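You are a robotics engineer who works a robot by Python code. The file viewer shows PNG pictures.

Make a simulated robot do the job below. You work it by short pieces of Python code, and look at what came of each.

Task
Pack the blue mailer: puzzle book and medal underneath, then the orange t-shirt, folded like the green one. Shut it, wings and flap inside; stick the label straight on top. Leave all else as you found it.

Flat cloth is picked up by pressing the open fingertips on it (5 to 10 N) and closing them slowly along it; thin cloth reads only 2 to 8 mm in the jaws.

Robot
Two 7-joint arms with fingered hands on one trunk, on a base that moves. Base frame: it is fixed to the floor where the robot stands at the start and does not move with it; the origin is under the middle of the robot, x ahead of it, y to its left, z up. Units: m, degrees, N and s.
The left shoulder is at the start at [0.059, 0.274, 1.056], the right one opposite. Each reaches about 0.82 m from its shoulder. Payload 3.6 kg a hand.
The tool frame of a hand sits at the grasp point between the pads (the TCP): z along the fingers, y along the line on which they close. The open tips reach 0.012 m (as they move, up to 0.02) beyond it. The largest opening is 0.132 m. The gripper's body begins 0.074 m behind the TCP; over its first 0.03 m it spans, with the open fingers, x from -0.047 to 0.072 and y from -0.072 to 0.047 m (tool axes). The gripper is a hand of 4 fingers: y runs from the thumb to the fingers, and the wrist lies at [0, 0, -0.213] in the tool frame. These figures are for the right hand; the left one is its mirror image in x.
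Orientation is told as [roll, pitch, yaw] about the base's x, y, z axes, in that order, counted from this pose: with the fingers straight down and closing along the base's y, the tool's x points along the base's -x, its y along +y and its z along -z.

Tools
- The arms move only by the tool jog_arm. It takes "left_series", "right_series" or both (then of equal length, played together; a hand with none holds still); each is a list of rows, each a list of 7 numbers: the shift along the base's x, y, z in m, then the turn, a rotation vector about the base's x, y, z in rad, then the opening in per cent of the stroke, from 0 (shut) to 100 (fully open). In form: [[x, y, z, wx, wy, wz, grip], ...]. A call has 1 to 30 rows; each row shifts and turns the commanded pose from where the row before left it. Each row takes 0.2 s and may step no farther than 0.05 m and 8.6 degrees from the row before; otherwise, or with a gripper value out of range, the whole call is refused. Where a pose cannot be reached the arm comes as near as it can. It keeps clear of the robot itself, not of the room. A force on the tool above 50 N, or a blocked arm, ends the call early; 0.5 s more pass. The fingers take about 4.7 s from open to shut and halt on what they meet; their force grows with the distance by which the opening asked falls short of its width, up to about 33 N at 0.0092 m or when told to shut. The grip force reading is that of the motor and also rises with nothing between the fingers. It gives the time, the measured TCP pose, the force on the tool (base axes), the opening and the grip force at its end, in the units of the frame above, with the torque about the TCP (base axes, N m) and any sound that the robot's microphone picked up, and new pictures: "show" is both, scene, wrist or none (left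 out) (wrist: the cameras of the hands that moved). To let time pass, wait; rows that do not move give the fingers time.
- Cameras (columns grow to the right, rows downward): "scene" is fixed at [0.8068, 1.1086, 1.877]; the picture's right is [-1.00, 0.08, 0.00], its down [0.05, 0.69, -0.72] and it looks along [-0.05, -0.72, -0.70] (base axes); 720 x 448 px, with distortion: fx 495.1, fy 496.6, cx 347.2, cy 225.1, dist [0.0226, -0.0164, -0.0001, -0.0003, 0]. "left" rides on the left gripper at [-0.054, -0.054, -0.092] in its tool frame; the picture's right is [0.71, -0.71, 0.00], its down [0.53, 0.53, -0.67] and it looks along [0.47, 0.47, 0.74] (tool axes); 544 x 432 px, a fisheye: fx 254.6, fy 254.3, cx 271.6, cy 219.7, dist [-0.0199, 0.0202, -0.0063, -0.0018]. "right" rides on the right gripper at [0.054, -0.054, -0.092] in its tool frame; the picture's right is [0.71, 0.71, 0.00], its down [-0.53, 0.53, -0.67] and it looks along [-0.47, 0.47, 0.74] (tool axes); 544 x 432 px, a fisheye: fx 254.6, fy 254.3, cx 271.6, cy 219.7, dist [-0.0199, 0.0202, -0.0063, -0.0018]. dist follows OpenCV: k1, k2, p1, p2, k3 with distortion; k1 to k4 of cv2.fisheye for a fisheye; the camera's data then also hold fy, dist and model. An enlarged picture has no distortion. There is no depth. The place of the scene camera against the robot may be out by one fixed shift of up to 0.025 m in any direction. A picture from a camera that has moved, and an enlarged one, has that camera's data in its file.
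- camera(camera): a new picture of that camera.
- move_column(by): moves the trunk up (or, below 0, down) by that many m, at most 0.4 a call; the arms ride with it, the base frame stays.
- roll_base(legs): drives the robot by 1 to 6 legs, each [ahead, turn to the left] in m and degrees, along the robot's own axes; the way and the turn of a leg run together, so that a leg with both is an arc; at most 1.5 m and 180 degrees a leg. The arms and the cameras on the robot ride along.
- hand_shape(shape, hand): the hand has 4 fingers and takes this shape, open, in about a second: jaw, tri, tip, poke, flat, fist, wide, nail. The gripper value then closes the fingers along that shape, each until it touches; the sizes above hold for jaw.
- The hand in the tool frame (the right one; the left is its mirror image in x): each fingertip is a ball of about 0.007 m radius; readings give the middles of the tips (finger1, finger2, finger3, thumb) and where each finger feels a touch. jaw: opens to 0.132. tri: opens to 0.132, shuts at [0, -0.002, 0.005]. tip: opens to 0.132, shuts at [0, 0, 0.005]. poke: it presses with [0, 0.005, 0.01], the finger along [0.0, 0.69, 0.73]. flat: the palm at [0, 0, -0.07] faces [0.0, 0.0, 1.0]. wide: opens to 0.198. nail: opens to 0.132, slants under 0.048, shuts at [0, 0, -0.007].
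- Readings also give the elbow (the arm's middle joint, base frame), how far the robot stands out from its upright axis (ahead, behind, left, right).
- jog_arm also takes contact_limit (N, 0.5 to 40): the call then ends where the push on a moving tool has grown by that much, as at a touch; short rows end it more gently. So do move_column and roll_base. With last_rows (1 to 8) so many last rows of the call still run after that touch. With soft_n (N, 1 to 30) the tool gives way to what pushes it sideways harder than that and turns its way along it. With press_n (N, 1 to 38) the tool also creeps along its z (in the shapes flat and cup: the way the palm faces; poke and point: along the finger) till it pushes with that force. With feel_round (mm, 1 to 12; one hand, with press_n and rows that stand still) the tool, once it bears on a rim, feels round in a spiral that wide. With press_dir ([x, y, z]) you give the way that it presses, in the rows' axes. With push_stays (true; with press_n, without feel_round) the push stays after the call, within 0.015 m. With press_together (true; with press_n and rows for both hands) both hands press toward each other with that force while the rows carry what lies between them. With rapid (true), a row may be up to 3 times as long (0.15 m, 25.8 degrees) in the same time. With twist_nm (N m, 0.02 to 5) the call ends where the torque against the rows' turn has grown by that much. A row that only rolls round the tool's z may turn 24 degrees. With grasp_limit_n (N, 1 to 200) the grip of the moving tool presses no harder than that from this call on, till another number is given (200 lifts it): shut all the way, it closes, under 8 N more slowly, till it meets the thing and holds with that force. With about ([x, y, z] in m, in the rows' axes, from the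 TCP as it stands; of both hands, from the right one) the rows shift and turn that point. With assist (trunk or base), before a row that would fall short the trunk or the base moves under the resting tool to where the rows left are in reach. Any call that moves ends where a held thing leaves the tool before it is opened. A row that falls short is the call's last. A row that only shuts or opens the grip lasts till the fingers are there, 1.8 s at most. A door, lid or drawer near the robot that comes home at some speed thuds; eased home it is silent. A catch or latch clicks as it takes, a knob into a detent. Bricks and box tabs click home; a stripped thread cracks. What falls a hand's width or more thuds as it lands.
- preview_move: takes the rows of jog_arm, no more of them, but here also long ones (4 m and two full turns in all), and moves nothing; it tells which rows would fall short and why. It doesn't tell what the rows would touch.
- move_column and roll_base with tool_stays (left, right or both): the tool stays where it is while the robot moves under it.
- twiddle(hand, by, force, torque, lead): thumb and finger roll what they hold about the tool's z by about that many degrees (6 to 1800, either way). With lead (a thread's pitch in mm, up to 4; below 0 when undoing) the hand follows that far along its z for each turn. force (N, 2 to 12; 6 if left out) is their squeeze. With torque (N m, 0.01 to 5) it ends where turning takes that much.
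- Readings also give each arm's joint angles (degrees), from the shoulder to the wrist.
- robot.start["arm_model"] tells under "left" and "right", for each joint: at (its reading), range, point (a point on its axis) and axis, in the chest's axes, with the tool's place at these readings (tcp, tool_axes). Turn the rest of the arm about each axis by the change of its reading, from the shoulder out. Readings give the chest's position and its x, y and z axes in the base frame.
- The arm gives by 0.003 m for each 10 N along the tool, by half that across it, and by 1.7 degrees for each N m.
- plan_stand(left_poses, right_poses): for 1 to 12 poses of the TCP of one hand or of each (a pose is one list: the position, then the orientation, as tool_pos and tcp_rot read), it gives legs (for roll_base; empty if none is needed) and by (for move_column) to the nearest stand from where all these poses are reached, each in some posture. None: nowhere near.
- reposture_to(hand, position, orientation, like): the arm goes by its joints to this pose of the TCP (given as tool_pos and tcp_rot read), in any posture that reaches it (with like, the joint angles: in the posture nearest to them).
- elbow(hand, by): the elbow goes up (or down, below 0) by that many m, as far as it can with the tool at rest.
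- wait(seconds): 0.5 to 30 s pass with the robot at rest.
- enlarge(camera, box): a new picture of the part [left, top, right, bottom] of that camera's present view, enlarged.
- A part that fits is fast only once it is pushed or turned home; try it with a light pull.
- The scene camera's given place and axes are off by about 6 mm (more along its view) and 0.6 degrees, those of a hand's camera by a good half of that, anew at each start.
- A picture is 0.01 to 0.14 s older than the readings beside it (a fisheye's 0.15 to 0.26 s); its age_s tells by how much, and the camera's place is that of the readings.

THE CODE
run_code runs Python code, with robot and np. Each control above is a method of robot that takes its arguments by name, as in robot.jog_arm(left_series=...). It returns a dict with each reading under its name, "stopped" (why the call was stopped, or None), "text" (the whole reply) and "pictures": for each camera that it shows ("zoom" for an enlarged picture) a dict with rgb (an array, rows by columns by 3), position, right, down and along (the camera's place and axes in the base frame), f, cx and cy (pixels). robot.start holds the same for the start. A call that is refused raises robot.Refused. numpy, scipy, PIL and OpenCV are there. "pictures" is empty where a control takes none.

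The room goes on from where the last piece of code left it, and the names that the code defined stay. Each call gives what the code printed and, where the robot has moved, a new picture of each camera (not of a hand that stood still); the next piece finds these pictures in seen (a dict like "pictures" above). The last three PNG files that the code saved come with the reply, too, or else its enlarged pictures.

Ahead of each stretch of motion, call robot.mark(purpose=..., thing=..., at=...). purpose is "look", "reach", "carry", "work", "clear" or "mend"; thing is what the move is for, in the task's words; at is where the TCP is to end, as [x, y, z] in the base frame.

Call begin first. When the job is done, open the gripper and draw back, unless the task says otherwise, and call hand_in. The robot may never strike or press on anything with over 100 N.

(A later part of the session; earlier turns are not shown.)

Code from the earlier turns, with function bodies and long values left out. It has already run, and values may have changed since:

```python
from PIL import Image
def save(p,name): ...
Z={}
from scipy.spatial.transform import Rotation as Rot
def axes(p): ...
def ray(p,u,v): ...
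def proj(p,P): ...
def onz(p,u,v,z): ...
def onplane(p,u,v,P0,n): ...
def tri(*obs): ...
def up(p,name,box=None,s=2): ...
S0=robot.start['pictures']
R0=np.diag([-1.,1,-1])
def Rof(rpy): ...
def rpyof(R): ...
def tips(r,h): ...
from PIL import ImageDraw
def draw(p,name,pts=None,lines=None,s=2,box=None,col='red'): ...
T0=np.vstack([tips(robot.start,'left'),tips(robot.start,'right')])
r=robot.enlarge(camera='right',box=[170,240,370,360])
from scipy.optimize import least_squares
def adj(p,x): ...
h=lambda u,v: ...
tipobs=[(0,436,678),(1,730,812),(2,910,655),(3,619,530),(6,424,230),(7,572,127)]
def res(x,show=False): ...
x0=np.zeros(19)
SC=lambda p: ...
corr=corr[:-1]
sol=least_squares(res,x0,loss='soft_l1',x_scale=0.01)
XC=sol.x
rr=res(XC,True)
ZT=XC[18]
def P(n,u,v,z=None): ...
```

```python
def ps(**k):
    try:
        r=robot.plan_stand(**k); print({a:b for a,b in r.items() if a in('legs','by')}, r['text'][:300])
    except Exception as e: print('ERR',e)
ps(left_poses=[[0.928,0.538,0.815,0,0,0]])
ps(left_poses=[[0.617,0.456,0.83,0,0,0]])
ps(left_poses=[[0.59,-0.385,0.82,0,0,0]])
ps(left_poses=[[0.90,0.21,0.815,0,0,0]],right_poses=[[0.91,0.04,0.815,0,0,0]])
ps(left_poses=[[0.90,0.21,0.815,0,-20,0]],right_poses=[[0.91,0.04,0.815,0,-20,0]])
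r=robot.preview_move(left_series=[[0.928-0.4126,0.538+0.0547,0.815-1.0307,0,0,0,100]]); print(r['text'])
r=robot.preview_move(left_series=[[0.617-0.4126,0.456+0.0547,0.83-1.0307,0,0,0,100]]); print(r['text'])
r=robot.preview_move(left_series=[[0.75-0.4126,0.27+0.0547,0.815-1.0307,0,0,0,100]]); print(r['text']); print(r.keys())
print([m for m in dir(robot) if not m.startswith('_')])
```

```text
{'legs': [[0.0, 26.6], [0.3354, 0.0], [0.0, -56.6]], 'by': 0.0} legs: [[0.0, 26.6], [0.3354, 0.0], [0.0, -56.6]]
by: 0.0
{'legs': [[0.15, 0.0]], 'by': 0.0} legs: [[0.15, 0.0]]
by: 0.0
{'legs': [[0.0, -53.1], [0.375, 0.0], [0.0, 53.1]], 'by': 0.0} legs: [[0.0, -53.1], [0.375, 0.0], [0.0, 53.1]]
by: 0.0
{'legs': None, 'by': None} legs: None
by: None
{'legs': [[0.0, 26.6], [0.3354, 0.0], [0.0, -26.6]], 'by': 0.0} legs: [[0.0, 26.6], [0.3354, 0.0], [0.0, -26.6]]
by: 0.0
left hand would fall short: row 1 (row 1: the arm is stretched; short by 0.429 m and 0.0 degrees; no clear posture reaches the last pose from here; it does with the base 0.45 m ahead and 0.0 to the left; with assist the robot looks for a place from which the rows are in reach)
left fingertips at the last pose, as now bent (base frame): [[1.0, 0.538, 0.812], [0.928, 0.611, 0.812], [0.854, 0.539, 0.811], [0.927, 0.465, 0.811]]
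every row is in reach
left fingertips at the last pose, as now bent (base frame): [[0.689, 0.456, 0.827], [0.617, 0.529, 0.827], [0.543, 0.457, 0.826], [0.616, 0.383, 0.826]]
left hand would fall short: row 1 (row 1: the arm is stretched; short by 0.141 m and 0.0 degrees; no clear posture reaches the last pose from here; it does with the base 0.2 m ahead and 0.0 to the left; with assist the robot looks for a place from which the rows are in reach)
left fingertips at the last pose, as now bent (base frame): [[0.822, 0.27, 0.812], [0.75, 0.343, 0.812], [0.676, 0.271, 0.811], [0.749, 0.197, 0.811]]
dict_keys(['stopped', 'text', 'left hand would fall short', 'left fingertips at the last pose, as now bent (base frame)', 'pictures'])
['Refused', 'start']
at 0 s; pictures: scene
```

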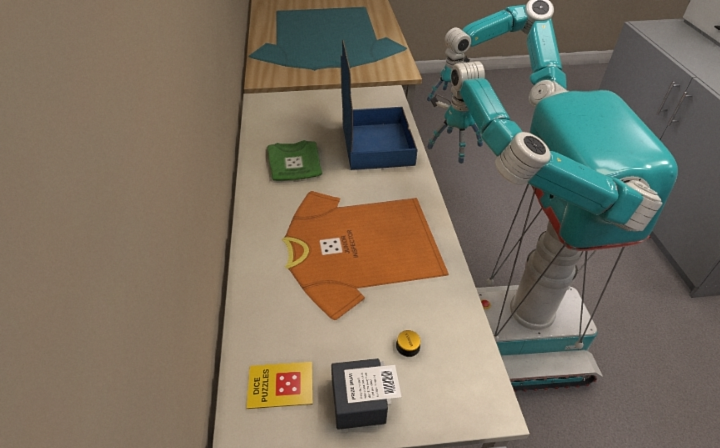

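```python
r=robot.enlarge(camera='scene',box=[460,120,690,400]); Z['body']=r['pictures']['zoom']; up(Z['body'],'body.png')
r=robot.enlarge(camera='left',box=[240,40,480,330]); Z['bodyl']=r['pictures']['zoom']; up(Z['bodyl'],'bodyl.png')
AM=robot.start['arm_model']
def fk(hd,q):
    m=AM[hd]; Rm=np.eye(3); t=np.zeros(3); pts=[]; ax=[]
    for i in range(7):
        a=np.array(m['axis'][i]); a=a/np.linalg.norm(a); p=np.array(m['point'][i])
        pts.append(Rm@p+t); ax.append(Rm@a)
        Ri=Rot.from_rotvec(a*np.radians(q[i]-m['at'][i])).as_matrix()
        t=Rm@(p-Ri@p)+t; Rm=Rm@Ri
    return Rm@np.array(m['tcp'])+t, Rm@np.array(m['tool_axes']).T, np.array(pts), np.array(ax)
def chest(r): return np.array(r['chest position']),np.array(r['chest axes']).T
c,C=chest(robot.start)
for hd in('left','right'):
    p,Rm,pts,ax=fk(hd,robot.start[hd+'_joint angles']); print(c+C@p,rpyof(C@Rm)); print(c+pts@C.T)
    print(fk(hd,[0,0,0,2,0,0,0])[2])
```

```text
[ 0.4113 -0.0546  1.0323] [ 0.1765 -0.2432 -0.4904]
[[ 0.0387  0.2145  1.0297]
 [ 0.0589  0.2739  1.0562]
 [ 0.1452  0.2657  1.0916]
 [ 0.3426  0.2178  1.1772]
 [ 0.3825  0.1345  1.2056]
 [ 0.4104 -0.0553  1.2452]
 [ 0.4106 -0.055   1.1902]]
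[[ 0.0191  0.2146  0.0014]
 [ 0.0191  0.2827  0.0015]
 [ 0.0192  0.2827 -0.0922]
 [ 0.0485  0.2827 -0.3106]
 [ 0.0226  0.2827 -0.4037]
 [ 0.0296  0.2827 -0.5994]
 [ 0.0316  0.2827 -0.6543]]
[ 0.3215 -0.4914  0.9278] [ 0.1703 -0.4392 -0.1524]
[[ 0.0388 -0.2146  1.0297]
 [ 0.0529 -0.281   1.0337]
 [ 0.0406 -0.3624  1.0782]
 [ 0.0408 -0.556   1.1835]
 [ 0.1373 -0.5518  1.1784]
 [ 0.3199 -0.492   1.1406]
 [ 0.3202 -0.4918  1.0857]]
[[ 0.0191 -0.2145  0.0015]
 [ 0.0191 -0.2825  0.0015]
 [ 0.0191 -0.2824 -0.0921]
 [ 0.0485 -0.2825 -0.3104]
 [ 0.0226 -0.2824 -0.4036]
 [ 0.0296 -0.2824 -0.5993]
 [ 0.0317 -0.2824 -0.6542]]
at 0 s; pictures: body.png, bodyl.png
```

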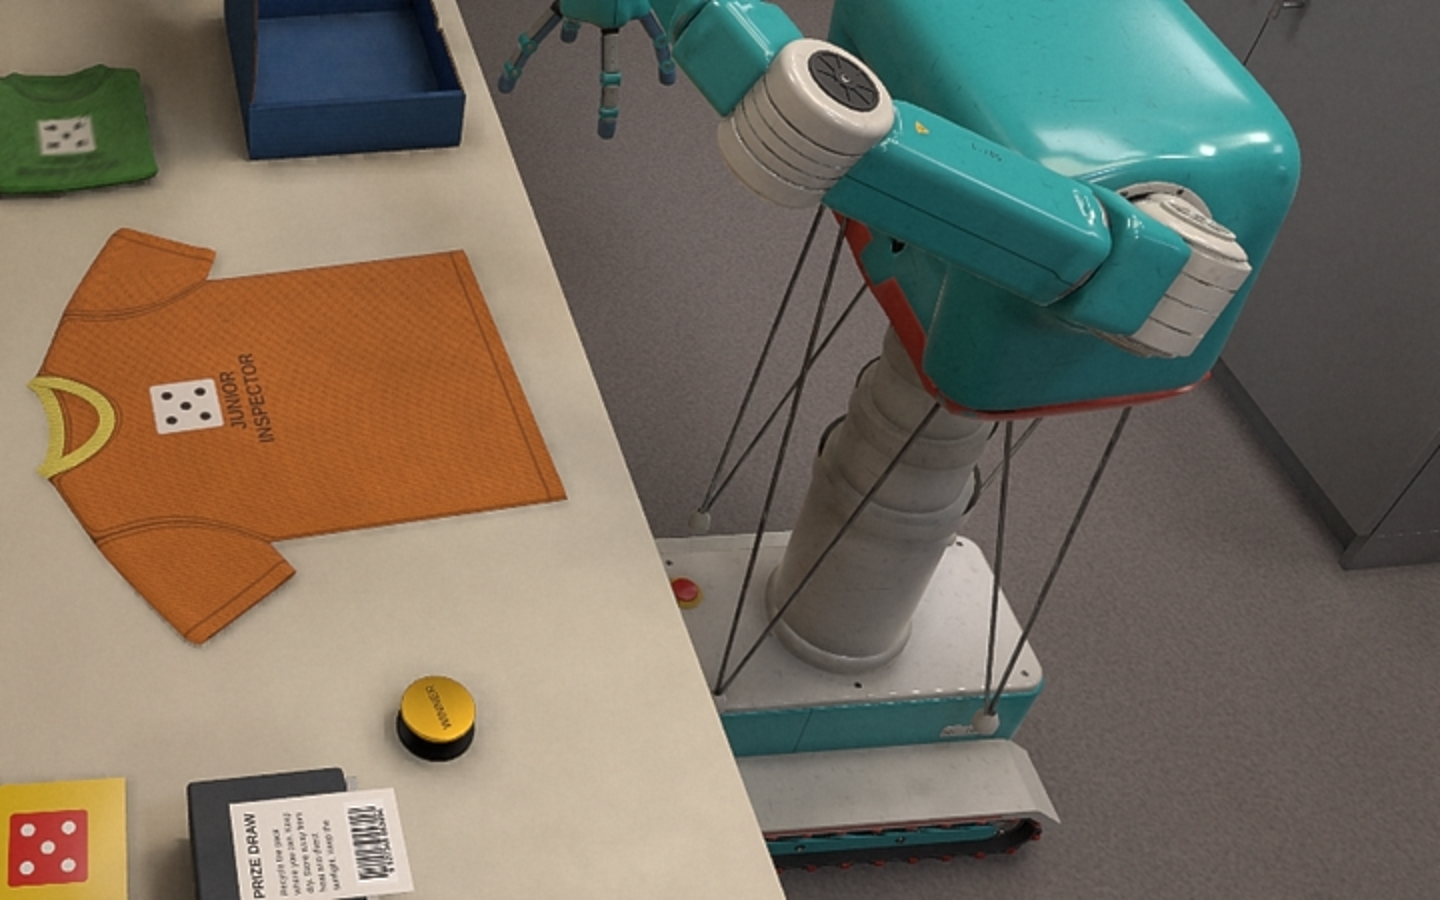

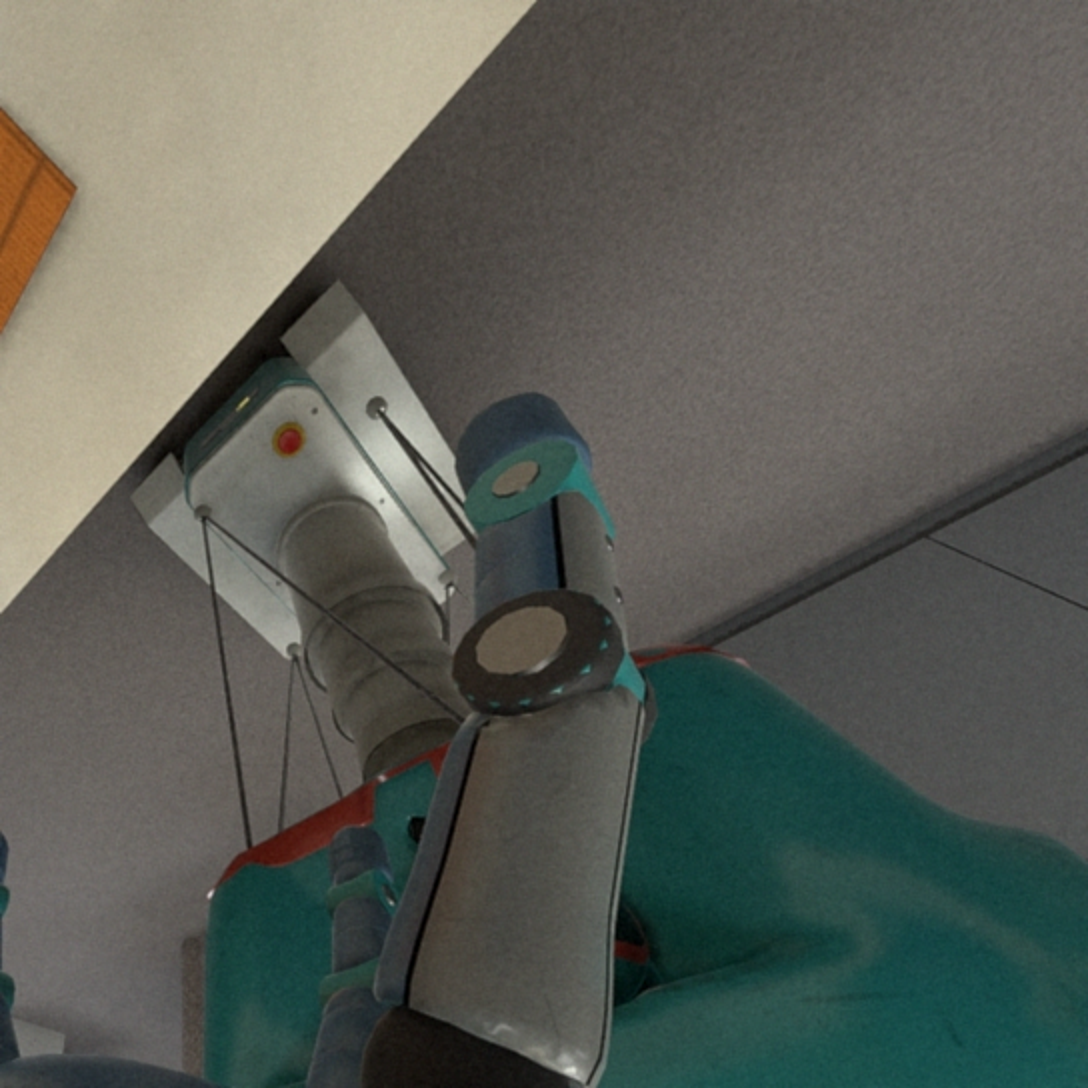

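```python
LC=lambda p:adj(p,XC[6:12])
a=SC(Z['body']); b=LC(Z['bodyl'])
for n,u1,u2 in [('anchorFR',(699,520),(376,405)),('anchorFL',(718,698),(203,512)),('anchorBL',(986,721),(294,650)),('estop',(685,590),(289,438)),('chestFL',(945,410),(228,872)),('chestFLcable',(938,403),(249,848)),('redstep',(893,281),(374,812))]:
    print(n,tri((a,*h(*u1)),(b,*h(*u2))))
for hd in (0,-15,-25,-35):
  for bx in (0.25,0.28,0.3):
    c_,s_=np.cos(np.radians(hd)),np.sin(np.radians(hd))
    sh=np.array([bx+0.055*c_-0.278*s_,0.055*s_+0.278*c_])
    print(hd,bx,sh,np.linalg.norm(sh-[0.928,0.538]).round(3),np.linalg.norm(sh-[0.59,-0.35]).round(3))
ps(left_poses=[[0.928,0.538,0.815,0,0,45],[0.59,-0.36,0.82,0,0,-45]])
ps(left_poses=[[0.928,0.538,0.815,0,0,0],[0.617,0.456,0.83,0,0,0],[0.59,-0.34,0.82,0,0,0]])
```

```text
anchorFR (array([ 0.1255, -0.1646,  0.243 ]), [0.0002, 0.0002])
anchorFL (array([0.1819, 0.1036, 0.2462]), [0.0017, 0.0017])
anchorBL (array([-0.1221,  0.158 ,  0.2455]), [0.0011, 0.0011])
estop (array([ 0.1755, -0.0546,  0.2448]), [0.0002, 0.0002])
chestFL (array([0.1073, 0.1767, 0.8163]), [0.0041, 0.0041])
chestFLcable (array([0.1006, 0.1536, 0.7991]), [0.0026, 0.0026])
redstep (array([0.1061, 0.0261, 0.8338]), [0.001, 0.001])
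0 0.25 [0.305 0.278] 0.675 0.69
0 0.28 [0.335 0.278] 0.647 0.678
0 0.3 [0.355 0.278] 0.629 0.671
-15 0.25 [0.3751 0.2543] 0.621 0.641
-15 0.28 [0.4051 0.2543] 0.595 0.632
-15 0.3 [0.4251 0.2543] 0.577 0.626
-25 0.25 [0.4173 0.2287] 0.597 0.604
-25 0.28 [0.4473 0.2287] 0.572 0.596
-25 0.3 [0.4673 0.2287] 0.555 0.592
-35 0.25 [0.4545 0.1962] 0.584 0.563
-35 0.28 [0.4845 0.1962] 0.56 0.556
-35 0.3 [0.5045 0.1962] 0.544 0.553
{'legs': [[0.0, 14.0], [0.3092, 0.0], [0.0, -74.0]], 'by': 0.0} legs: [[0.0, 14.0], [0.3092, 0.0], [0.0, -74.0]]
by: 0.0
{'legs': [[0.0, 14.0], [0.3092, 0.0], [0.0, -74.0]], 'by': 0.0} legs: [[0.0, 14.0], [0.3092, 0.0], [0.0, -74.0]]
by: 0.0
at 0 s; pictures: scene
```

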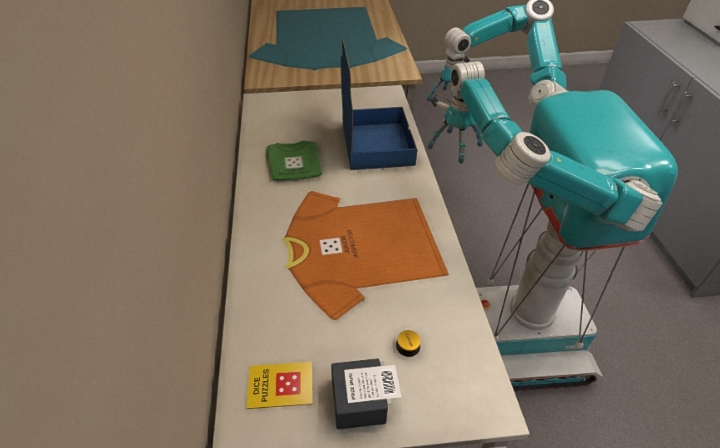

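```python
from scipy.interpolate import PchipInterpolator
from scipy.spatial.transform import Slerp, RotationSpline
ST=dict(robot.start)
STROKE={'left':0.132,'right':0.132}; GR={'left':100.,'right':100.}
def upd(r):
    ST.update({k:v for k,v in r.items() if k!='pictures'}); return r
def pose(hd): return np.array(ST[hd+'_tool_pos'],float),Rof(ST[hd+'_tcp_rot'])
def brief(r=None,hs=('left','right')):
    r=r or ST
    print('t',r.get('clock'),'stopped:',r.get('stopped'),'base',r.get('robot x, y, heading'))
    for hd in hs:
        print(' ',hd,r[hd+'_tool_pos'],r[hd+'_tcp_rot'],'F',r[hd+'_force'],'gap',r[hd+'_finger_gap'],'gf',r[hd+'_grip_force'],'q',r[hd+'_joint angles'])
    known=('stopped','text','clock','pictures','arm_model','trunk travel left (down, up)','robot x, y, heading','stands out','chest position','chest axes')
    tails=('_tool_pos','_tcp_rot','_force','_moment','_finger_gap','_grip_force','_shape','_fingertips','_joint angles','_elbow')
    if r is not ST:
        for k,v in r.items():
            if k not in known and not (k.endswith(tails) and k.split('_')[0] in('left','right') and len(k)<22): print('  *',k,v)
def asR(o): 
    o=np.array(o,float); return o if o.shape==(3,3) else Rof(o)
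def plan(L=None,R=None,v=0.045,w=7.5,ease=True,n=None,start=None):
    """L,R: lists of (pos,rot,grip); None keeps the last. gives rows dict"""
    W={k:x for k,x in(('left',L),('right',R)) if x}; K=max(len(x) for x in W.values()); D={}
    seg=np.full(K,1e-3)
    for hd,x in W.items():
        p,Rm=(start or {}).get(hd,pose(hd)); g=GR[hd]; Ps=[p];Rs=[Rm];Gs=[g]
        for i in range(K):
            a=list(x[min(i,len(x)-1)])+[None,None]
            Ps.append(Ps[-1] if a[0] is None else np.array(a[0],float)); Rs.append(Rs[-1] if a[1] is None else asR(a[1])); Gs.append(Gs[-1] if a[2] is None else a[2])
            seg[i]=max(seg[i],np.linalg.norm(Ps[-1]-Ps[-2])/v,np.degrees(Rot.from_matrix(Rs[-1]@Rs[-2].T).magnitude())/w)
        D[hd]=(np.array(Ps),Rot.from_matrix(np.array(Rs)),np.array(Gs,float))
    t=np.r_[0,np.cumsum(seg)]; N=n or max(1,int(np.ceil(t[-1]+(1.5 if ease and t[-1]>1.5 else 0))))
    while True:
        wt=np.ones(N)
        if ease and N>=4: wt[0]=wt[-1]=.4; wt[1]=wt[-2]=.85
        s=np.r_[0,np.cumsum(wt)]/wt.sum()*t[-1]; s=np.clip(s,0,t[-1]); out={}; ok=True
        for hd,(Ps,Rs,Gs) in D.items():
            p=PchipInterpolator(t,Ps)(s); Q=Slerp(t,Rs)(s); g=np.interp(s,t,Gs)
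            dp=np.diff(p,axis=0); dr=(Q[1:]*Q[:-1].inv()).as_rotvec()
            if np.linalg.norm(dp,axis=1).max()>0.0495 or np.degrees(np.linalg.norm(dr,axis=1).max())>8.5: ok=False
            out[hd+'_series']=np.c_[dp,dr,np.clip(g[1:],0,100)].round(5).tolist()
        if ok: return out
        N+=1
def prev(rows):
    rr={}
    for k,x in rows.items():
        x=np.array(x)
        if len(x)>30:
            y=[]
            for i in range(0,len(x),2):
                b=x[i:i+2]; q=Rot.from_rotvec(b[0,3:6])
                if len(b)>1: q=Rot.from_rotvec(b[1,3:6])*q
                y.append(np.r_[b[:,:3].sum(0),q.as_rotvec(),b[-1,6]])
            x=np.array(y)
        rr[k]=x.tolist()
    r=robot.preview_move(**rr); print('rows',len(next(iter(rows.values()))),r['text']); return 'fall short' not in r['text']
def run(rows,quiet=False,**k):
    n=len(next(iter(rows.values()))); parts=int(np.ceil(n/30)); m=int(np.ceil(n/parts))
    for i in range(0,n,m):
        r=upd(robot.jog_arm(**{a:b[i:i+m] for a,b in rows.items()},**k))
        for a,b in rows.items(): GR[a.split('_')[0]]=b[min(i+m,n)-1][6]
        if r['stopped']: break
    if not quiet: brief(r,[a.split('_')[0] for a in rows])
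    return r
def go(L=None,R=None,v=0.045,w=7.5,n=None,ease=True,check=True,**k):
    rows=plan(L,R,v,w,ease,n)
    if check and not prev(rows): raise RuntimeError('not in reach')
    return run(rows,**k)
def Rz(d): return Rot.from_euler('z',d,degrees=True).as_matrix()
def Ry(d): return Rot.from_euler('y',d,degrees=True).as_matrix()
def Rx(d): return Rot.from_euler('x',d,degrees=True).as_matrix()
def chest_at(x,y,hd,dz=0.06):
    return np.array([x,y,1.03+dz])+Rz(hd)@[0.018,0,0], Rz(hd)@Ry(5.2)
def ik(hd,p,Rm,q0,ch=None,it=60):
    c,C=ch or chest(ST); pl=C.T@(np.array(p)-c); Rl=C.T@asR(Rm); q=np.array(q0,float); rg=np.array(AM[hd]['range'])
    for i in range(it):
        t,Rt,pts,ax=fk(hd,q); e=np.r_[pl-t,0.2*Rot.from_matrix(Rl@Rt.T).as_rotvec()]
        if np.linalg.norm(e)<2e-4: break
        J=np.vstack([np.cross(ax,t-pts).T,0.2*ax.T])
        mar=np.minimum(q-rg[:,0],rg[:,1]-q); Wt=np.diag(np.clip(mar/25,0.02,1))
        dq=Wt@J.T@np.linalg.solve(J@Wt@J.T+1e-4*np.eye(6),e); dq*=min(1,0.2/np.abs(dq).max())
        q=np.clip(q+np.degrees(dq),rg[:,0]+1,rg[:,1]-1)
    return q,np.linalg.norm(e),c+C@pts[3]
def track(hd,wps,q0,ch=None,show=True):
    c,C=ch or chest(ST); t,Rt,_,_=fk(hd,q0); p=c+C@t; Rm=C@Rt; q=q0
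    for pp,rr in wps:
        rr=asR(rr); pp=np.array(pp,float); n=int(max(np.linalg.norm(pp-p)/0.04,Rot.from_matrix(rr@Rm.T).magnitude()/0.13))+1; sl=Slerp([0,1],Rot.from_matrix([Rm,rr])); em=0
        for s in np.linspace(0,1,n+1)[1:]:
            q,e,el=ik(hd,p+(pp-p)*s,sl(s).as_matrix(),q,ch); em=max(em,e)
        if show: print(hd,pp,rpyof(rr).round(0),'q',q.round(0),'err',round(em,4),'elbow',el.round(2))
        p,Rm=pp,rr
    return q
q=track('left',[((0.40,0.3,1.0),(0,0,0)),((0.20,0.60,0.97),(0,0,3))],ST['left_joint angles'])
ch=chest_at(0.217,0.075,-48)
q=track('left',[((0.928,0.538,0.93),(0,0,-45)),((0.928,0.538,0.815),(0,0,-45)),((0.88,0.45,0.95),(0,0,-45)),((0.75,0.1,0.95),(0,0,-90)),((0.58,-0.2,0.95),(0,0,-135)),((0.58,-0.345,0.95),(0,0,-135)),((0.58,-0.345,0.82),(0,0,-135))],q,ch)
track('right',[((0.16,-0.52,0.926),(0,0,0))],ST['right_joint angles'])
print(prev(plan(L=[((0.40,0.3,1.0),(0,0,0)),((0.20,0.60,0.97),(0,0,3))],R=[((0.25,-0.51,0.926),(0,0,0)),((0.16,-0.52,0.926),(0,0,0))])))
```

```text
left [0.4 0.3 1. ] [0. 0. 0.] q [ 94.  80. -59. 114. -68. 103. -31.] err 0.0 elbow [0.23 0.52 1.14]
left [0.2  0.6  0.97] [0. 0. 3.] q [ 80. 142. -77. 114. -65.  90. -96.] err 0.0 elbow [-0.08  0.53  1.17]
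left [0.928 0.538 0.93 ] [  0.   0. -45.] q [  87.  121. -121.   51.  -52.   77. -149.] err 0.0002 elbow [0.66 0.45 1.19]
left [0.928 0.538 0.815] [  0.   0. -45.] q [  70.  105. -144.   50.  -11.   57. -164.] err 0.0001 elbow [0.71 0.41 1.16]
left [0.88 0.45 0.95] [  0.   0. -45.] q [  95.  135. -106.   85.  -74.   84. -122.] err 0.0001 elbow [0.59 0.49 1.19]
left [0.75 0.1  0.95] [  0.   0. -90.] q [101. 107. -95. 128. -76.  80. -93.] err 0.0 elbow [0.71 0.38 1.2 ]
left [ 0.58 -0.2   0.95] [   0.    0. -135.] q [ 107.   43.  -87.   99.  -73.   80. -102.] err 0.0 elbow [0.71 0.05 1.21]
left [ 0.58  -0.345  0.95 ] [   0.    0. -135.] q [ 108.   14.  -87.   46.  -72.   87. -124.] err 0.0001 elbow [ 0.61 -0.06  1.17]
left [ 0.58  -0.345  0.82 ] [   0.    0. -135.] q [  97.    9.  -92.   44.  -77.   76. -125.] err 0.0 elbow [ 0.6  -0.06  1.09]
right [ 0.16  -0.52   0.926] [0. 0. 0.] q [102. 146. -90. 136. -72.  96.  96.] err 0.0253 elbow [-0.1  -0.54  1.11]
rows 18 right hand would fall short: row 16, 17, 18 (row 16: joint 2 at its end (1 is at the shoulder); short by 0.006 m and 0.0 degrees; another posture of the arm reaches the last pose; with assist the robot looks for a place from which the rows are in reach)
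left fingertips at the last pose, as now bent (base frame): [[0.272, 0.604, 0.966], [0.195, 0.673, 0.966], [0.126, 0.596, 0.966], [0.203, 0.527, 0.966]]
right fingertips at the last pose, as now bent (base frame): [[0.088, -0.52, 0.922], [0.16, -0.448, 0.922], [0.232, -0.52, 0.922], [0.16, -0.593, 0.922]]
False
at 0 s; pictures: scene
```

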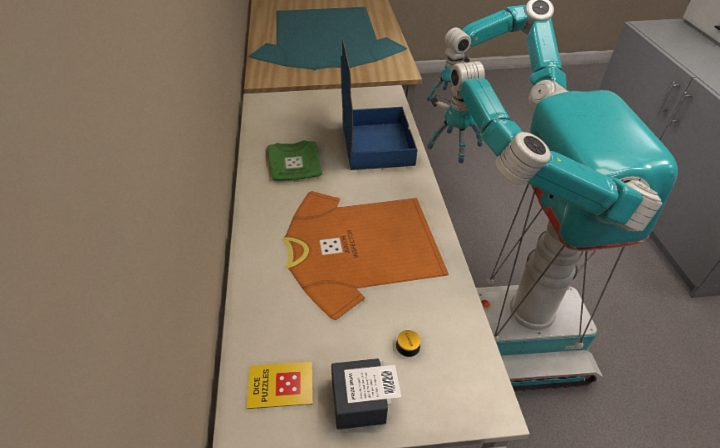

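```python
robot.mark(purpose='reach',thing='puzzle book',at=[0.928,0.538,0.93])
r=upd(robot.move_column(by=0.06)); brief(r); print(r['chest position'],r['chest axes'])
r=go(L=[((0.42,0.30,1.03),(0,0,45)),((0.22,0.60,1.0),(0,0,93))],R=[((0.26,-0.505,0.986),(0,0,0)),((0.215,-0.52,0.986),(0,0,0))])
print(r['chest position'],r['stands out'])
```

```text
t 1.3 stopped: None base [0.0017, 0.0009, -0.1]
  left [0.4131, -0.0546, 1.0894] [0.2, -0.2, -0.5] F [-0.4, -0.1, -0.3] gap 0.1319 gf 0.1 q [115.1, 18.9, -66.0, 70.8, -71.6, 102.5, -10.5]
  right [0.323, -0.4916, 0.9851] [0.3, -0.3, -0.2] F [0.0, -0.1, -0.4] gap 0.1319 gf 0.1 q [24.5, 123.0, -24.7, 116.2, -61.0, 75.7, 106.8]
[0.0125, -0.0004, 1.09] [[0.9985, 0.0, -0.0544], [0.0, 1.0, 0.0002], [0.0544, -0.0002, 0.9985]]
rows 18 every row is in reach
left fingertips at the last pose, as now bent (base frame): [[0.215, 0.673, 0.998], [0.146, 0.596, 0.998], [0.223, 0.527, 0.998], [0.292, 0.604, 0.998]]
right fingertips at the last pose, as now bent (base frame): [[0.141, -0.52, 0.983], [0.213, -0.448, 0.983], [0.285, -0.52, 0.983], [0.213, -0.593, 0.984]]
t 5.9 stopped: None base [0.0017, 0.0009, -0.1]
  left [0.2188, 0.5999, 1.0023] [0.1, 0.0, 93.1] F [-0.2, -0.1, -0.1] gap 0.1319 gf 0.1 q [76.9, 136.3, -79.3, 113.0, -67.0, 85.7, -3.3]
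  right [0.2133, -0.52, 0.988] [-0.4, -0.1, 0.0] F [0.1, 0.0, -0.1] gap 0.1319 gf 0.1 q [53.4, 143.0, -62.2, 129.8, -58.7, 70.1, 92.5]
  * left joints allow a turn about the tool's z of [170.0, -180.0]
  * right joints allow a turn about the tool's z of [80.0, -270.0]
[0.0113, 0.0001, 1.0901] [0.3, 0.25, 0.68, 0.6]
at 6 s; pictures: scene, right, left
```

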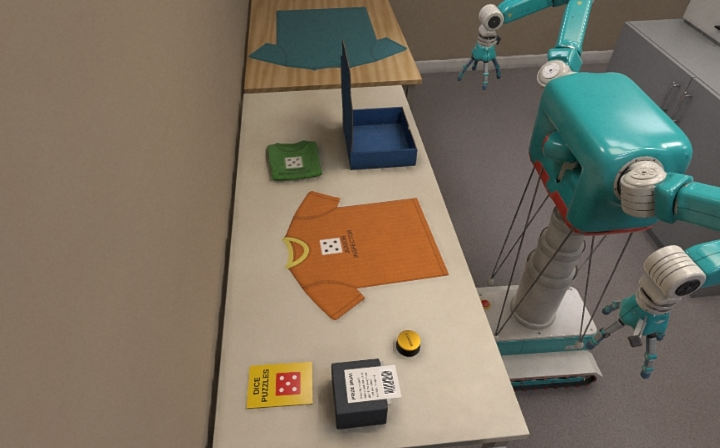

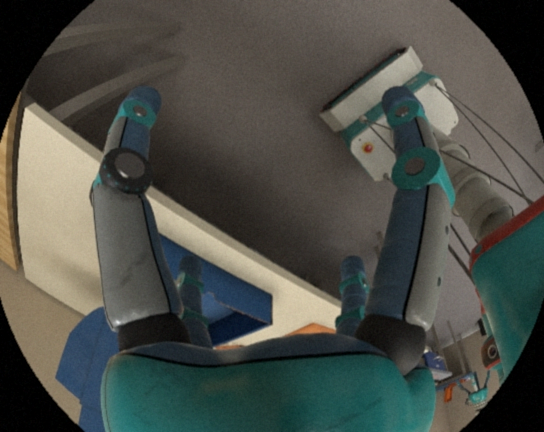

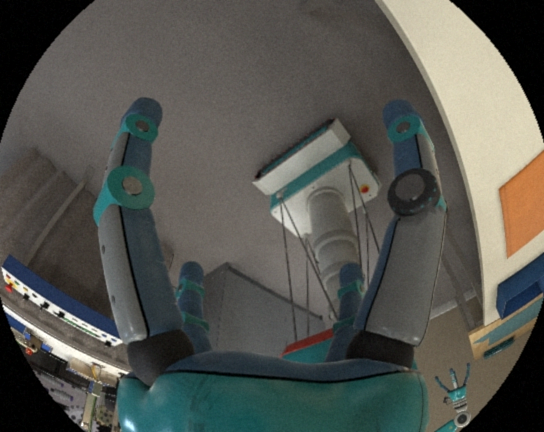

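```python
LOG=[]
def snap(tag,cams=('scene','left','right')):
    d={c:robot.camera(camera=c)['pictures'][c] for c in cams}; LOG.append((tag,dict(ST),d)); return d
snap('predrive')
r=upd(robot.roll_base(legs=[[0,18.5],[0.233,0],[0,-66.4]])); brief(r); print(r['chest position'],r['chest axes'])
print(robot.preview_move(left_series=[[0.1,0,0,0,0,0,100]])['text'])
```

```text
t 11.7 stopped: None base [0.2395, 0.0881, -47.2]
  left [0.8254, 0.3336, 1.0026] [0.1, 0.0, 45.7] F [-0.2, -0.1, -0.1] gap 0.1319 gf 0.1 q [76.7, 136.3, -79.0, 113.3, -66.9, 85.7, -3.0]
  right [-0.0017, -0.4203, 0.9881] [-0.2, 0.0, -47.4] F [0.0, 0.2, 0.0] gap 0.1319 gf 0.1 q [53.3, 143.0, -62.3, 129.5, -58.5, 70.2, 92.1]
[0.2443, 0.0807, 1.09] [[0.6767, -0.7344, -0.0531], [0.7354, 0.6776, -0.0001], [0.0361, -0.0389, 0.9986]]
every row is in reach
left fingertips at the last pose, as now bent (base frame): [[0.976, 0.386, 0.998], [0.873, 0.385, 0.998], [0.874, 0.281, 0.998], [0.978, 0.283, 0.998]]
at 12 s; pictures: scene, right, left
```

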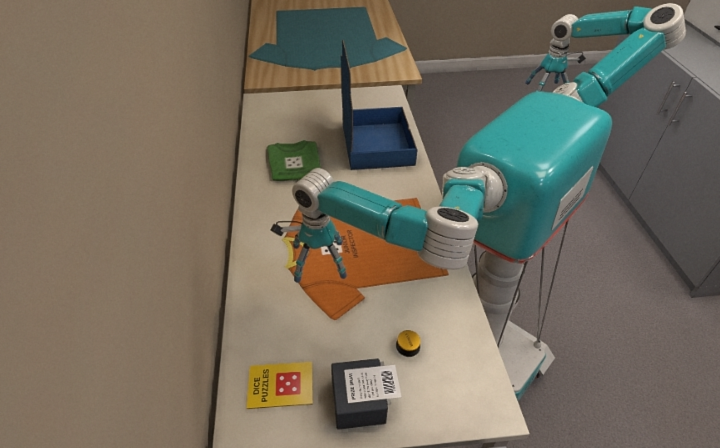

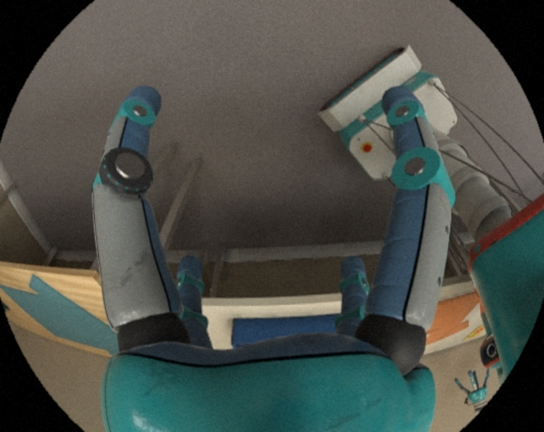

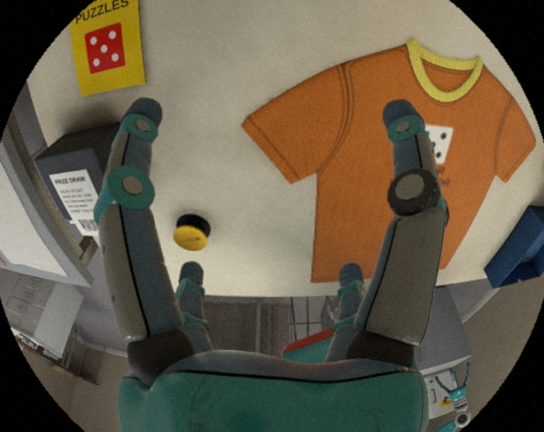

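```python
D1=snap('stand1')
SHIRT=np.array([P('orange',*uv) for uv in [(516,53),(612,286),(337,324),(359,353),(270,422),(174,327),(117,263),(108,180),(141,113),(194,33),(286,53),(277,80),(516,53)]])
BOOK=np.array([P('book',*uv,ZT+.004) for uv in [(164,100),(567,75),(571,346),(144,373),(164,100)]])
draw(D1['left'],'a.png',pts=[[0.6181,0.4559,0.8265]],lines=[SHIRT,BOOK])
def zoom(cam,box,name=None,s=2):
    p=robot.enlarge(camera=cam,box=box)['pictures']['zoom']
    if name: up(p,name,s=s)
    return p
Z['l2']=zoom('left',[20,0,230,260],'b.png')
Z['h2']=zoom('scene',[265,200,385,300]); draw(SC(Z['h2']),'c.png',pts=tips(ST,'left'))
```

```text
at 12 s; pictures: a.png, b.png, c.png
```

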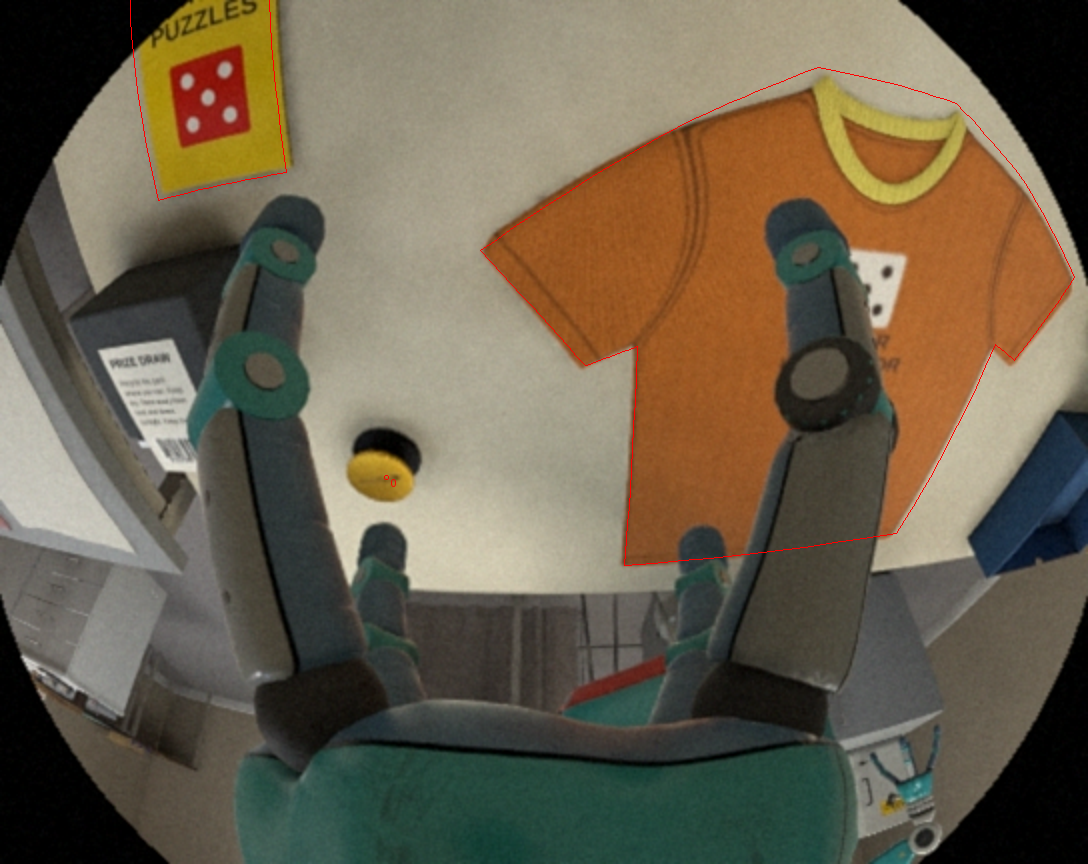

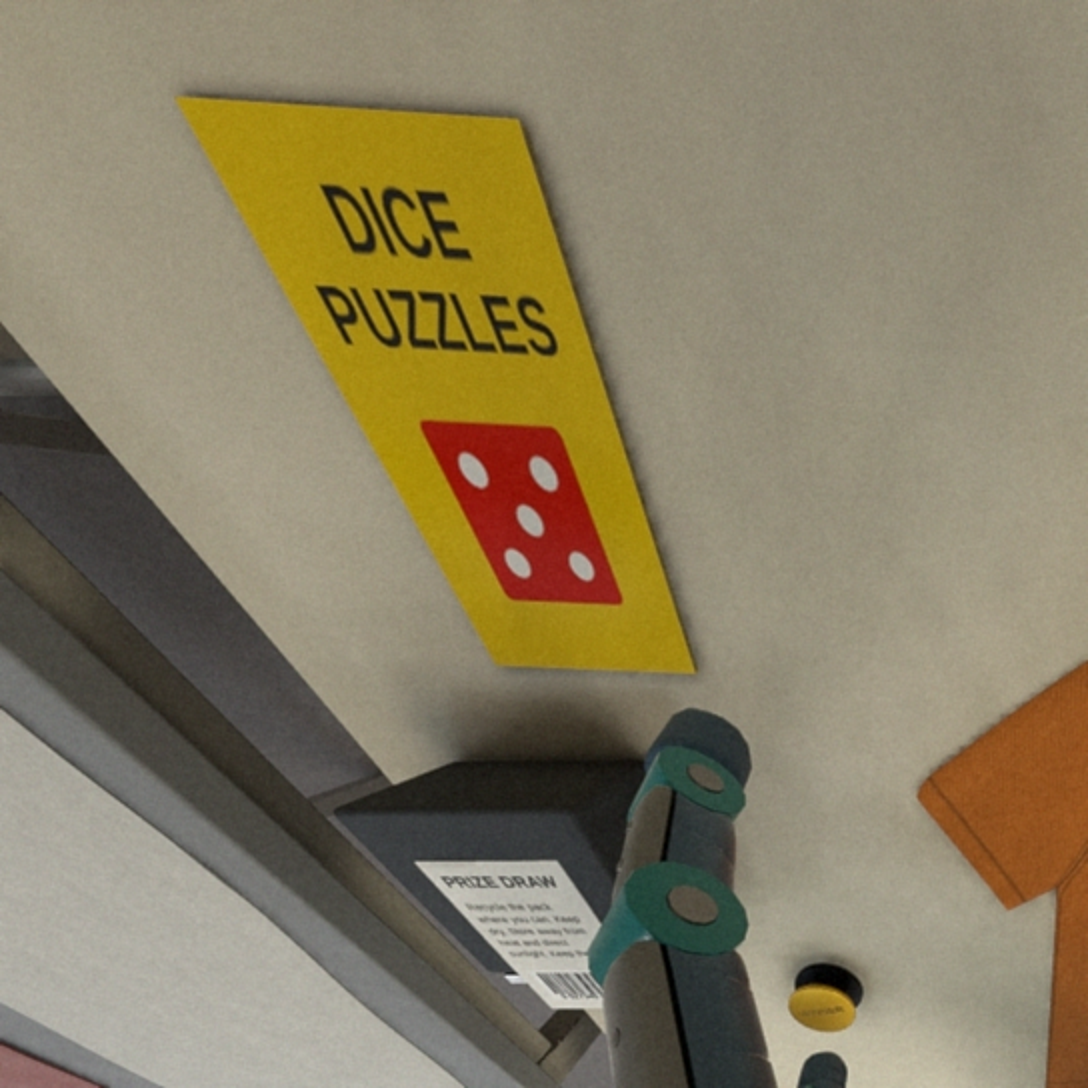

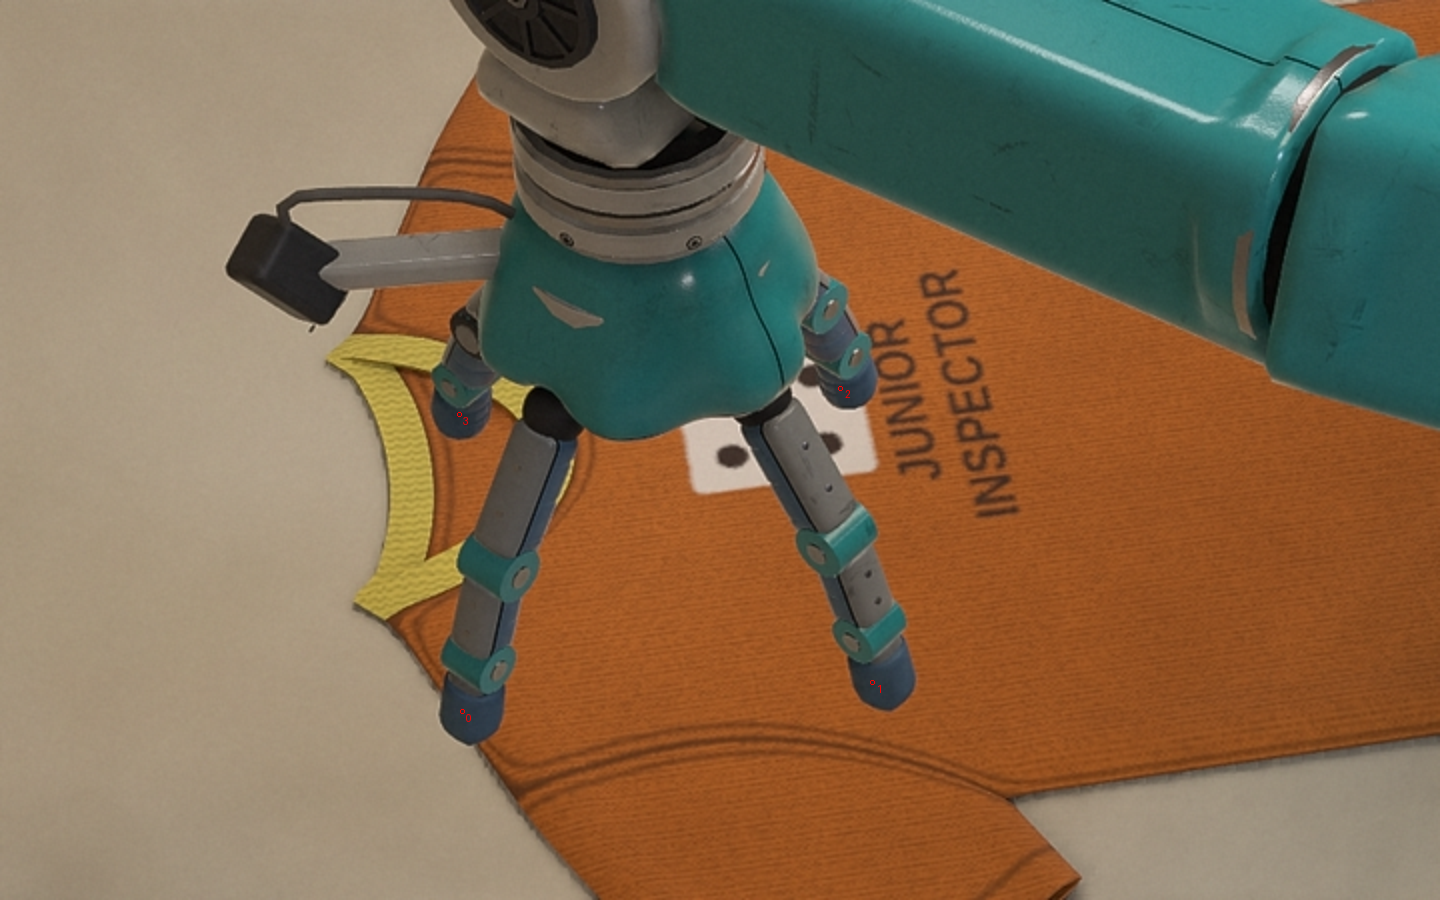

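```python
def adjm(p,x):  # mount error in the camera's own axes
    q=dict(p); M=axes(p); q['position']=np.array(p['position'])+M@x[:3]; M2=M@Rot.from_rotvec(x[3:6]).as_matrix(); q['right'],q['down'],q['along']=M2.T; return q
OBS=[]  # (point, cam, shot, pic, uv)
def ob(cam,shot,pic,two=True,**pts):
    for k,uv in pts.items(): OBS.append((k,cam,shot,pic,h(*uv) if two else uv))
ob('S',None,Z['orange'],False,hemR=(516,53),hemL=(612,286),slL1=(359,353),slL2=(270,422),armL=(337,324),armR=(277,80),slR1=(286,53),d1=(270,185),d2=(257,198),d3=(275,208))
ob('S',None,Z['book'],False,bkNR=(567,75),bkNL=(571,346),bkFR=(164,100),bkFL=(144,373))
ob('S',None,Z['medal'],False,medal=(349,198))
ob('S',None,Z['label'],False,lbNR=(486,100),lbNL=(518,261),lbFR=(231,125),lbFL=(249,289))
ob('S',None,Z['box2'],False,bxFLb=(559,397),bxFLt=(570,305),nL=(527,191),nR=(521,170))
ob('L','l0',Z['l1'],hemR=(838,514),slL1=(293,741),slL2=(136,725),armL=(260,689),d1=(87,291),d2=(43,299),d3=(112,378),bkNR=(33,768),bkNL=(62,846),medal=(393,922),lbNR=(269,982),lbNL=(273,1014),lbFR=(72,925),lbFL=(95,968))
ob('R','r0',Z['r1'],bxFLb=(726,467),bxFLt=(752,672),nL=(414,526),nR=(341,491))
ob('L','l1',Z['l2'],bkFL=(176,97),bkFR=(519,119),bkNR=(696,673),bkNL=(498,665),lbFL=(415,862),lbFR=(558,860),slL2=(918,795),slL1=(1009,909),medal=(821,1009))
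ob('L','l1',D1['left'],hemL=(626,565),hemR=(897,532),armL=(636,347),slR1=(1012,363),armR=(996,347),d1=(887,272))
TIPO=[('l0' if i<4 else 'r0',Z['hands'],T0[i],h(u,v)) for i,u,v in tipobs]
T1=tips(ST,'left'); TIPO+=[('l1',Z['h2'],T1[i],h(*uv)) for i,uv in enumerate([(471,717),(885,682),(849,383),(461,413)])]
FLAT={k:0.001 for k in 'hemR hemL slL1 slL2 armL armR slR1 d1 d2 d3'.split()}; FLAT['bxFLb']=0.
def bundle():
    global XS,XL,XR,ZT,PT,SH
    names=sorted({o[0] for o in OBS}); shots=sorted({o[2] for o in OBS if o[2]}|{t[0] for t in TIPO})
    def cam(o,x):
        if o[1]=='S': return adj(o[3],x[:6])
        i=19+6*shots.index(o[2]); return adj(adjm(o[3],x[6:12] if o[1]=='L' else x[12:18]),x[i:i+6])
    def f(x,out=None):
        r=[]
        for n in names:
            os_=[o for o in OBS if o[0]==n]
            if len(os_)<2: continue
            cs=[cam(o,x) for o in os_]; X,e=tri(*[(c,*o[4]) for c,o in zip(cs,os_)])
            for c,o in zip(cs,os_): r+=list((proj(c,X)[0]-o[4])/c['f']/(0.0008 if o[1]=='S' else 0.003))
            if n in FLAT: r.append((X[2]-x[18]-FLAT[n])/0.001)
            if out is not None: out[n]=X; print(n,X,e)
        for s,pic,T,uv in TIPO:
            i=19+6*shots.index(s); r+=list((proj(adj(pic,x[:6]),T+x[i:i+3])[0]-uv)/pic['f']/0.001)
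        r+=list(x[:3]/0.015)+list(x[3:6]/0.007)+list(x[6:9]/0.0025)+list(x[9:12]/0.005)+list(x[12:15]/0.0025)+list(x[15:18]/0.005)
        for j in range(len(shots)): r+=list(x[19+6*j:22+6*j]/0.002)+list(x[22+6*j:25+6*j]/0.003)
        return np.array(r)
    x=np.zeros(19+6*len(shots)); x[:6]=XC[:6]; x[18]=.805
    x=least_squares(f,x,loss='soft_l1',x_scale=0.01,max_nfev=25).x; PT={}; f(x,PT)
    XS,XL,XR,ZT=x[:6],x[6:12],x[12:18],x[18]; SH={s:x[19+6*j:25+6*j] for j,s in enumerate(shots)}; print(XS,XL,XR,ZT,SH,sep='\n')
bundle()
SC=lambda p:adj(p,XS); LC=lambda p:adjm(p,XL); RC=lambda p:adjm(p,XR)
```

```text
armL [0.727  0.2717 0.8072] [0.0004, 0.0009, 0.0011]
armR [ 0.7598 -0.0592  0.8078] [0.0001, 0.0001]
bkFL [1.0039 0.586  0.8073] [0.0003, 0.0003]
bkFR [1.0028 0.4817 0.8075] [0.0004, 0.0004]
bkNL [0.8573 0.5878 0.8072] [0.0003, 0.0004, 0.0002]
bkNR [0.8558 0.4832 0.8071] [0.0004, 0.0012, 0.0011]
bxFLb [ 0.4751 -0.2512  0.8059] [0.0002, 0.0002]
bxFLt [ 0.4745 -0.2517  0.8745] [0.0004, 0.0004]
d1 [0.7867 0.093  0.8012] [0.0111, 0.0059, 0.0141]
d2 [0.7904 0.1104 0.8082] [0.0002, 0.0002]
d3 [0.7737 0.1246 0.8076] [0.0002, 0.0002]
hemL [0.47   0.2461 0.8064] [0.0008, 0.0008]
hemR [ 0.5007 -0.0834  0.8053] [0.0008, 0.0007, 0.0012]
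lbFL [0.7805 0.6276 0.8797] [0.0004, 0.0006, 0.0004]
lbFR [0.7826 0.5521 0.8793] [0.0002, 0.0005, 0.0005]
lbNL [0.6675 0.6232 0.8774] [0.0002, 0.0002]
lbNR [0.6696 0.5481 0.8778] [0.0004, 0.0004]
medal [0.6208 0.4584 0.8299] [0.0018, 0.003, 0.0029]
nL [ 0.4798 -0.3778  0.8733] [0.0005, 0.0005]
nR [ 0.4794 -0.4013  0.8734] [0.0002, 0.0002]
slL1 [0.7101 0.306  0.8077] [0.0007, 0.0014, 0.0018]
slL2 [0.793  0.3709 0.8068] [0.0007, 0.0004, 0.0007]
slR1 [ 0.7466 -0.1001  0.8072] [0.0016, 0.0016]
[ 0.0096  0.0006 -0.0117  0.0015 -0.0041 -0.0027]
[-0.0015 -0.0017 -0.0003 -0.0046  0.0023 -0.0045]
[ 0.0014 -0.0003  0.0009  0.0002  0.001   0.0006]
0.8060449911272304
{'l0': array([ 0.002 ,  0.0003,  0.0004, -0.0003,  0.0005,  0.0043]), 'l1': array([-0.0004, -0.0009, -0.0004,  0.0008,  0.0012, -0.0011]), 'r0': array([-0.0015,  0.0006,  0.0002,  0.0002,  0.0003,  0.0001])}
at 12 s; pictures: none, as the robot has not moved
```

```python
OBS=[o for o in OBS if not(o[0]=='d1' and o[2]=='l1')]
bundle()
p=zoom('scene',[292,392,322,412],'a.png'); print(p['f'],p['cx'],p['cy']); Z['bk2']=p
p=zoom('left',[120,50,170,100],'b.png')
```

```text
armL [0.7267 0.2709 0.8065] [0.0003, 0.0006, 0.0007]
armR [ 0.7598 -0.0612  0.8068] [0.001, 0.001]
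bkFL [1.0039 0.5855 0.8066] [0.0003, 0.0003]
bkFR [1.0028 0.4813 0.8068] [0.0003, 0.0003]
bkNL [0.8572 0.5873 0.8064] [0.0003, 0.0004, 0.0001]
bkNR [0.8557 0.4827 0.8062] [0.0004, 0.0011, 0.0011]
bxFLb [ 0.4746 -0.2516  0.8054] [0.0002, 0.0002]
bxFLt [ 0.4741 -0.2521  0.874 ] [0.0004, 0.0004]
d1 [0.7762 0.0931 0.8068] [0.0, 0.0]
d2 [0.79   0.1099 0.8072] [0.0, 0.0]
d3 [0.7733 0.124  0.8066] [0.0, 0.0]
hemL [0.4692 0.2448 0.8057] [0.0012, 0.0012]
hemR [ 0.5005 -0.0842  0.8055] [0.0011, 0.0014, 0.0024]
lbFL [0.7804 0.627  0.8791] [0.0004, 0.0006, 0.0004]
lbFR [0.7826 0.5515 0.8787] [0.0001, 0.0005, 0.0005]
lbNL [0.6675 0.6228 0.8772] [0.0001, 0.0001]
lbNR [0.6696 0.5477 0.8775] [0.0003, 0.0003]
medal [0.6206 0.4578 0.8295] [0.0017, 0.0028, 0.0027]
nL [ 0.4794 -0.3781  0.8728] [0.0005, 0.0005]
nR [ 0.4791 -0.4015  0.8729] [0.0002, 0.0002]
slL1 [0.7098 0.3053 0.807 ] [0.0007, 0.0011, 0.0015]
slL2 [0.7927 0.3703 0.8059] [0.0007, 0.0006, 0.0007]
slR1 [ 0.7466 -0.1018  0.8064] [0.0007, 0.0007]
[ 0.011  -0.0004 -0.0113  0.0023 -0.0029 -0.0029]
[-0.0013 -0.0023 -0.0003 -0.0063  0.0038 -0.0042]
[ 0.0013 -0.0006  0.001   0.0006  0.0009  0.0006]
0.8054687368237259
{'l0': array([0.002 , 0.0003, 0.0003, 0.0005, 0.0011, 0.0028]), 'l1': array([-0.0003, -0.0009, -0.0001,  0.0003,  0.0003, -0.0004]), 'r0': array([-0.0018,  0.0006, -0.    ,  0.0001,  0.0004,  0.    ])}
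7676.4 981.5 -2502.7
at 12 s; pictures: a.png, b.png
```

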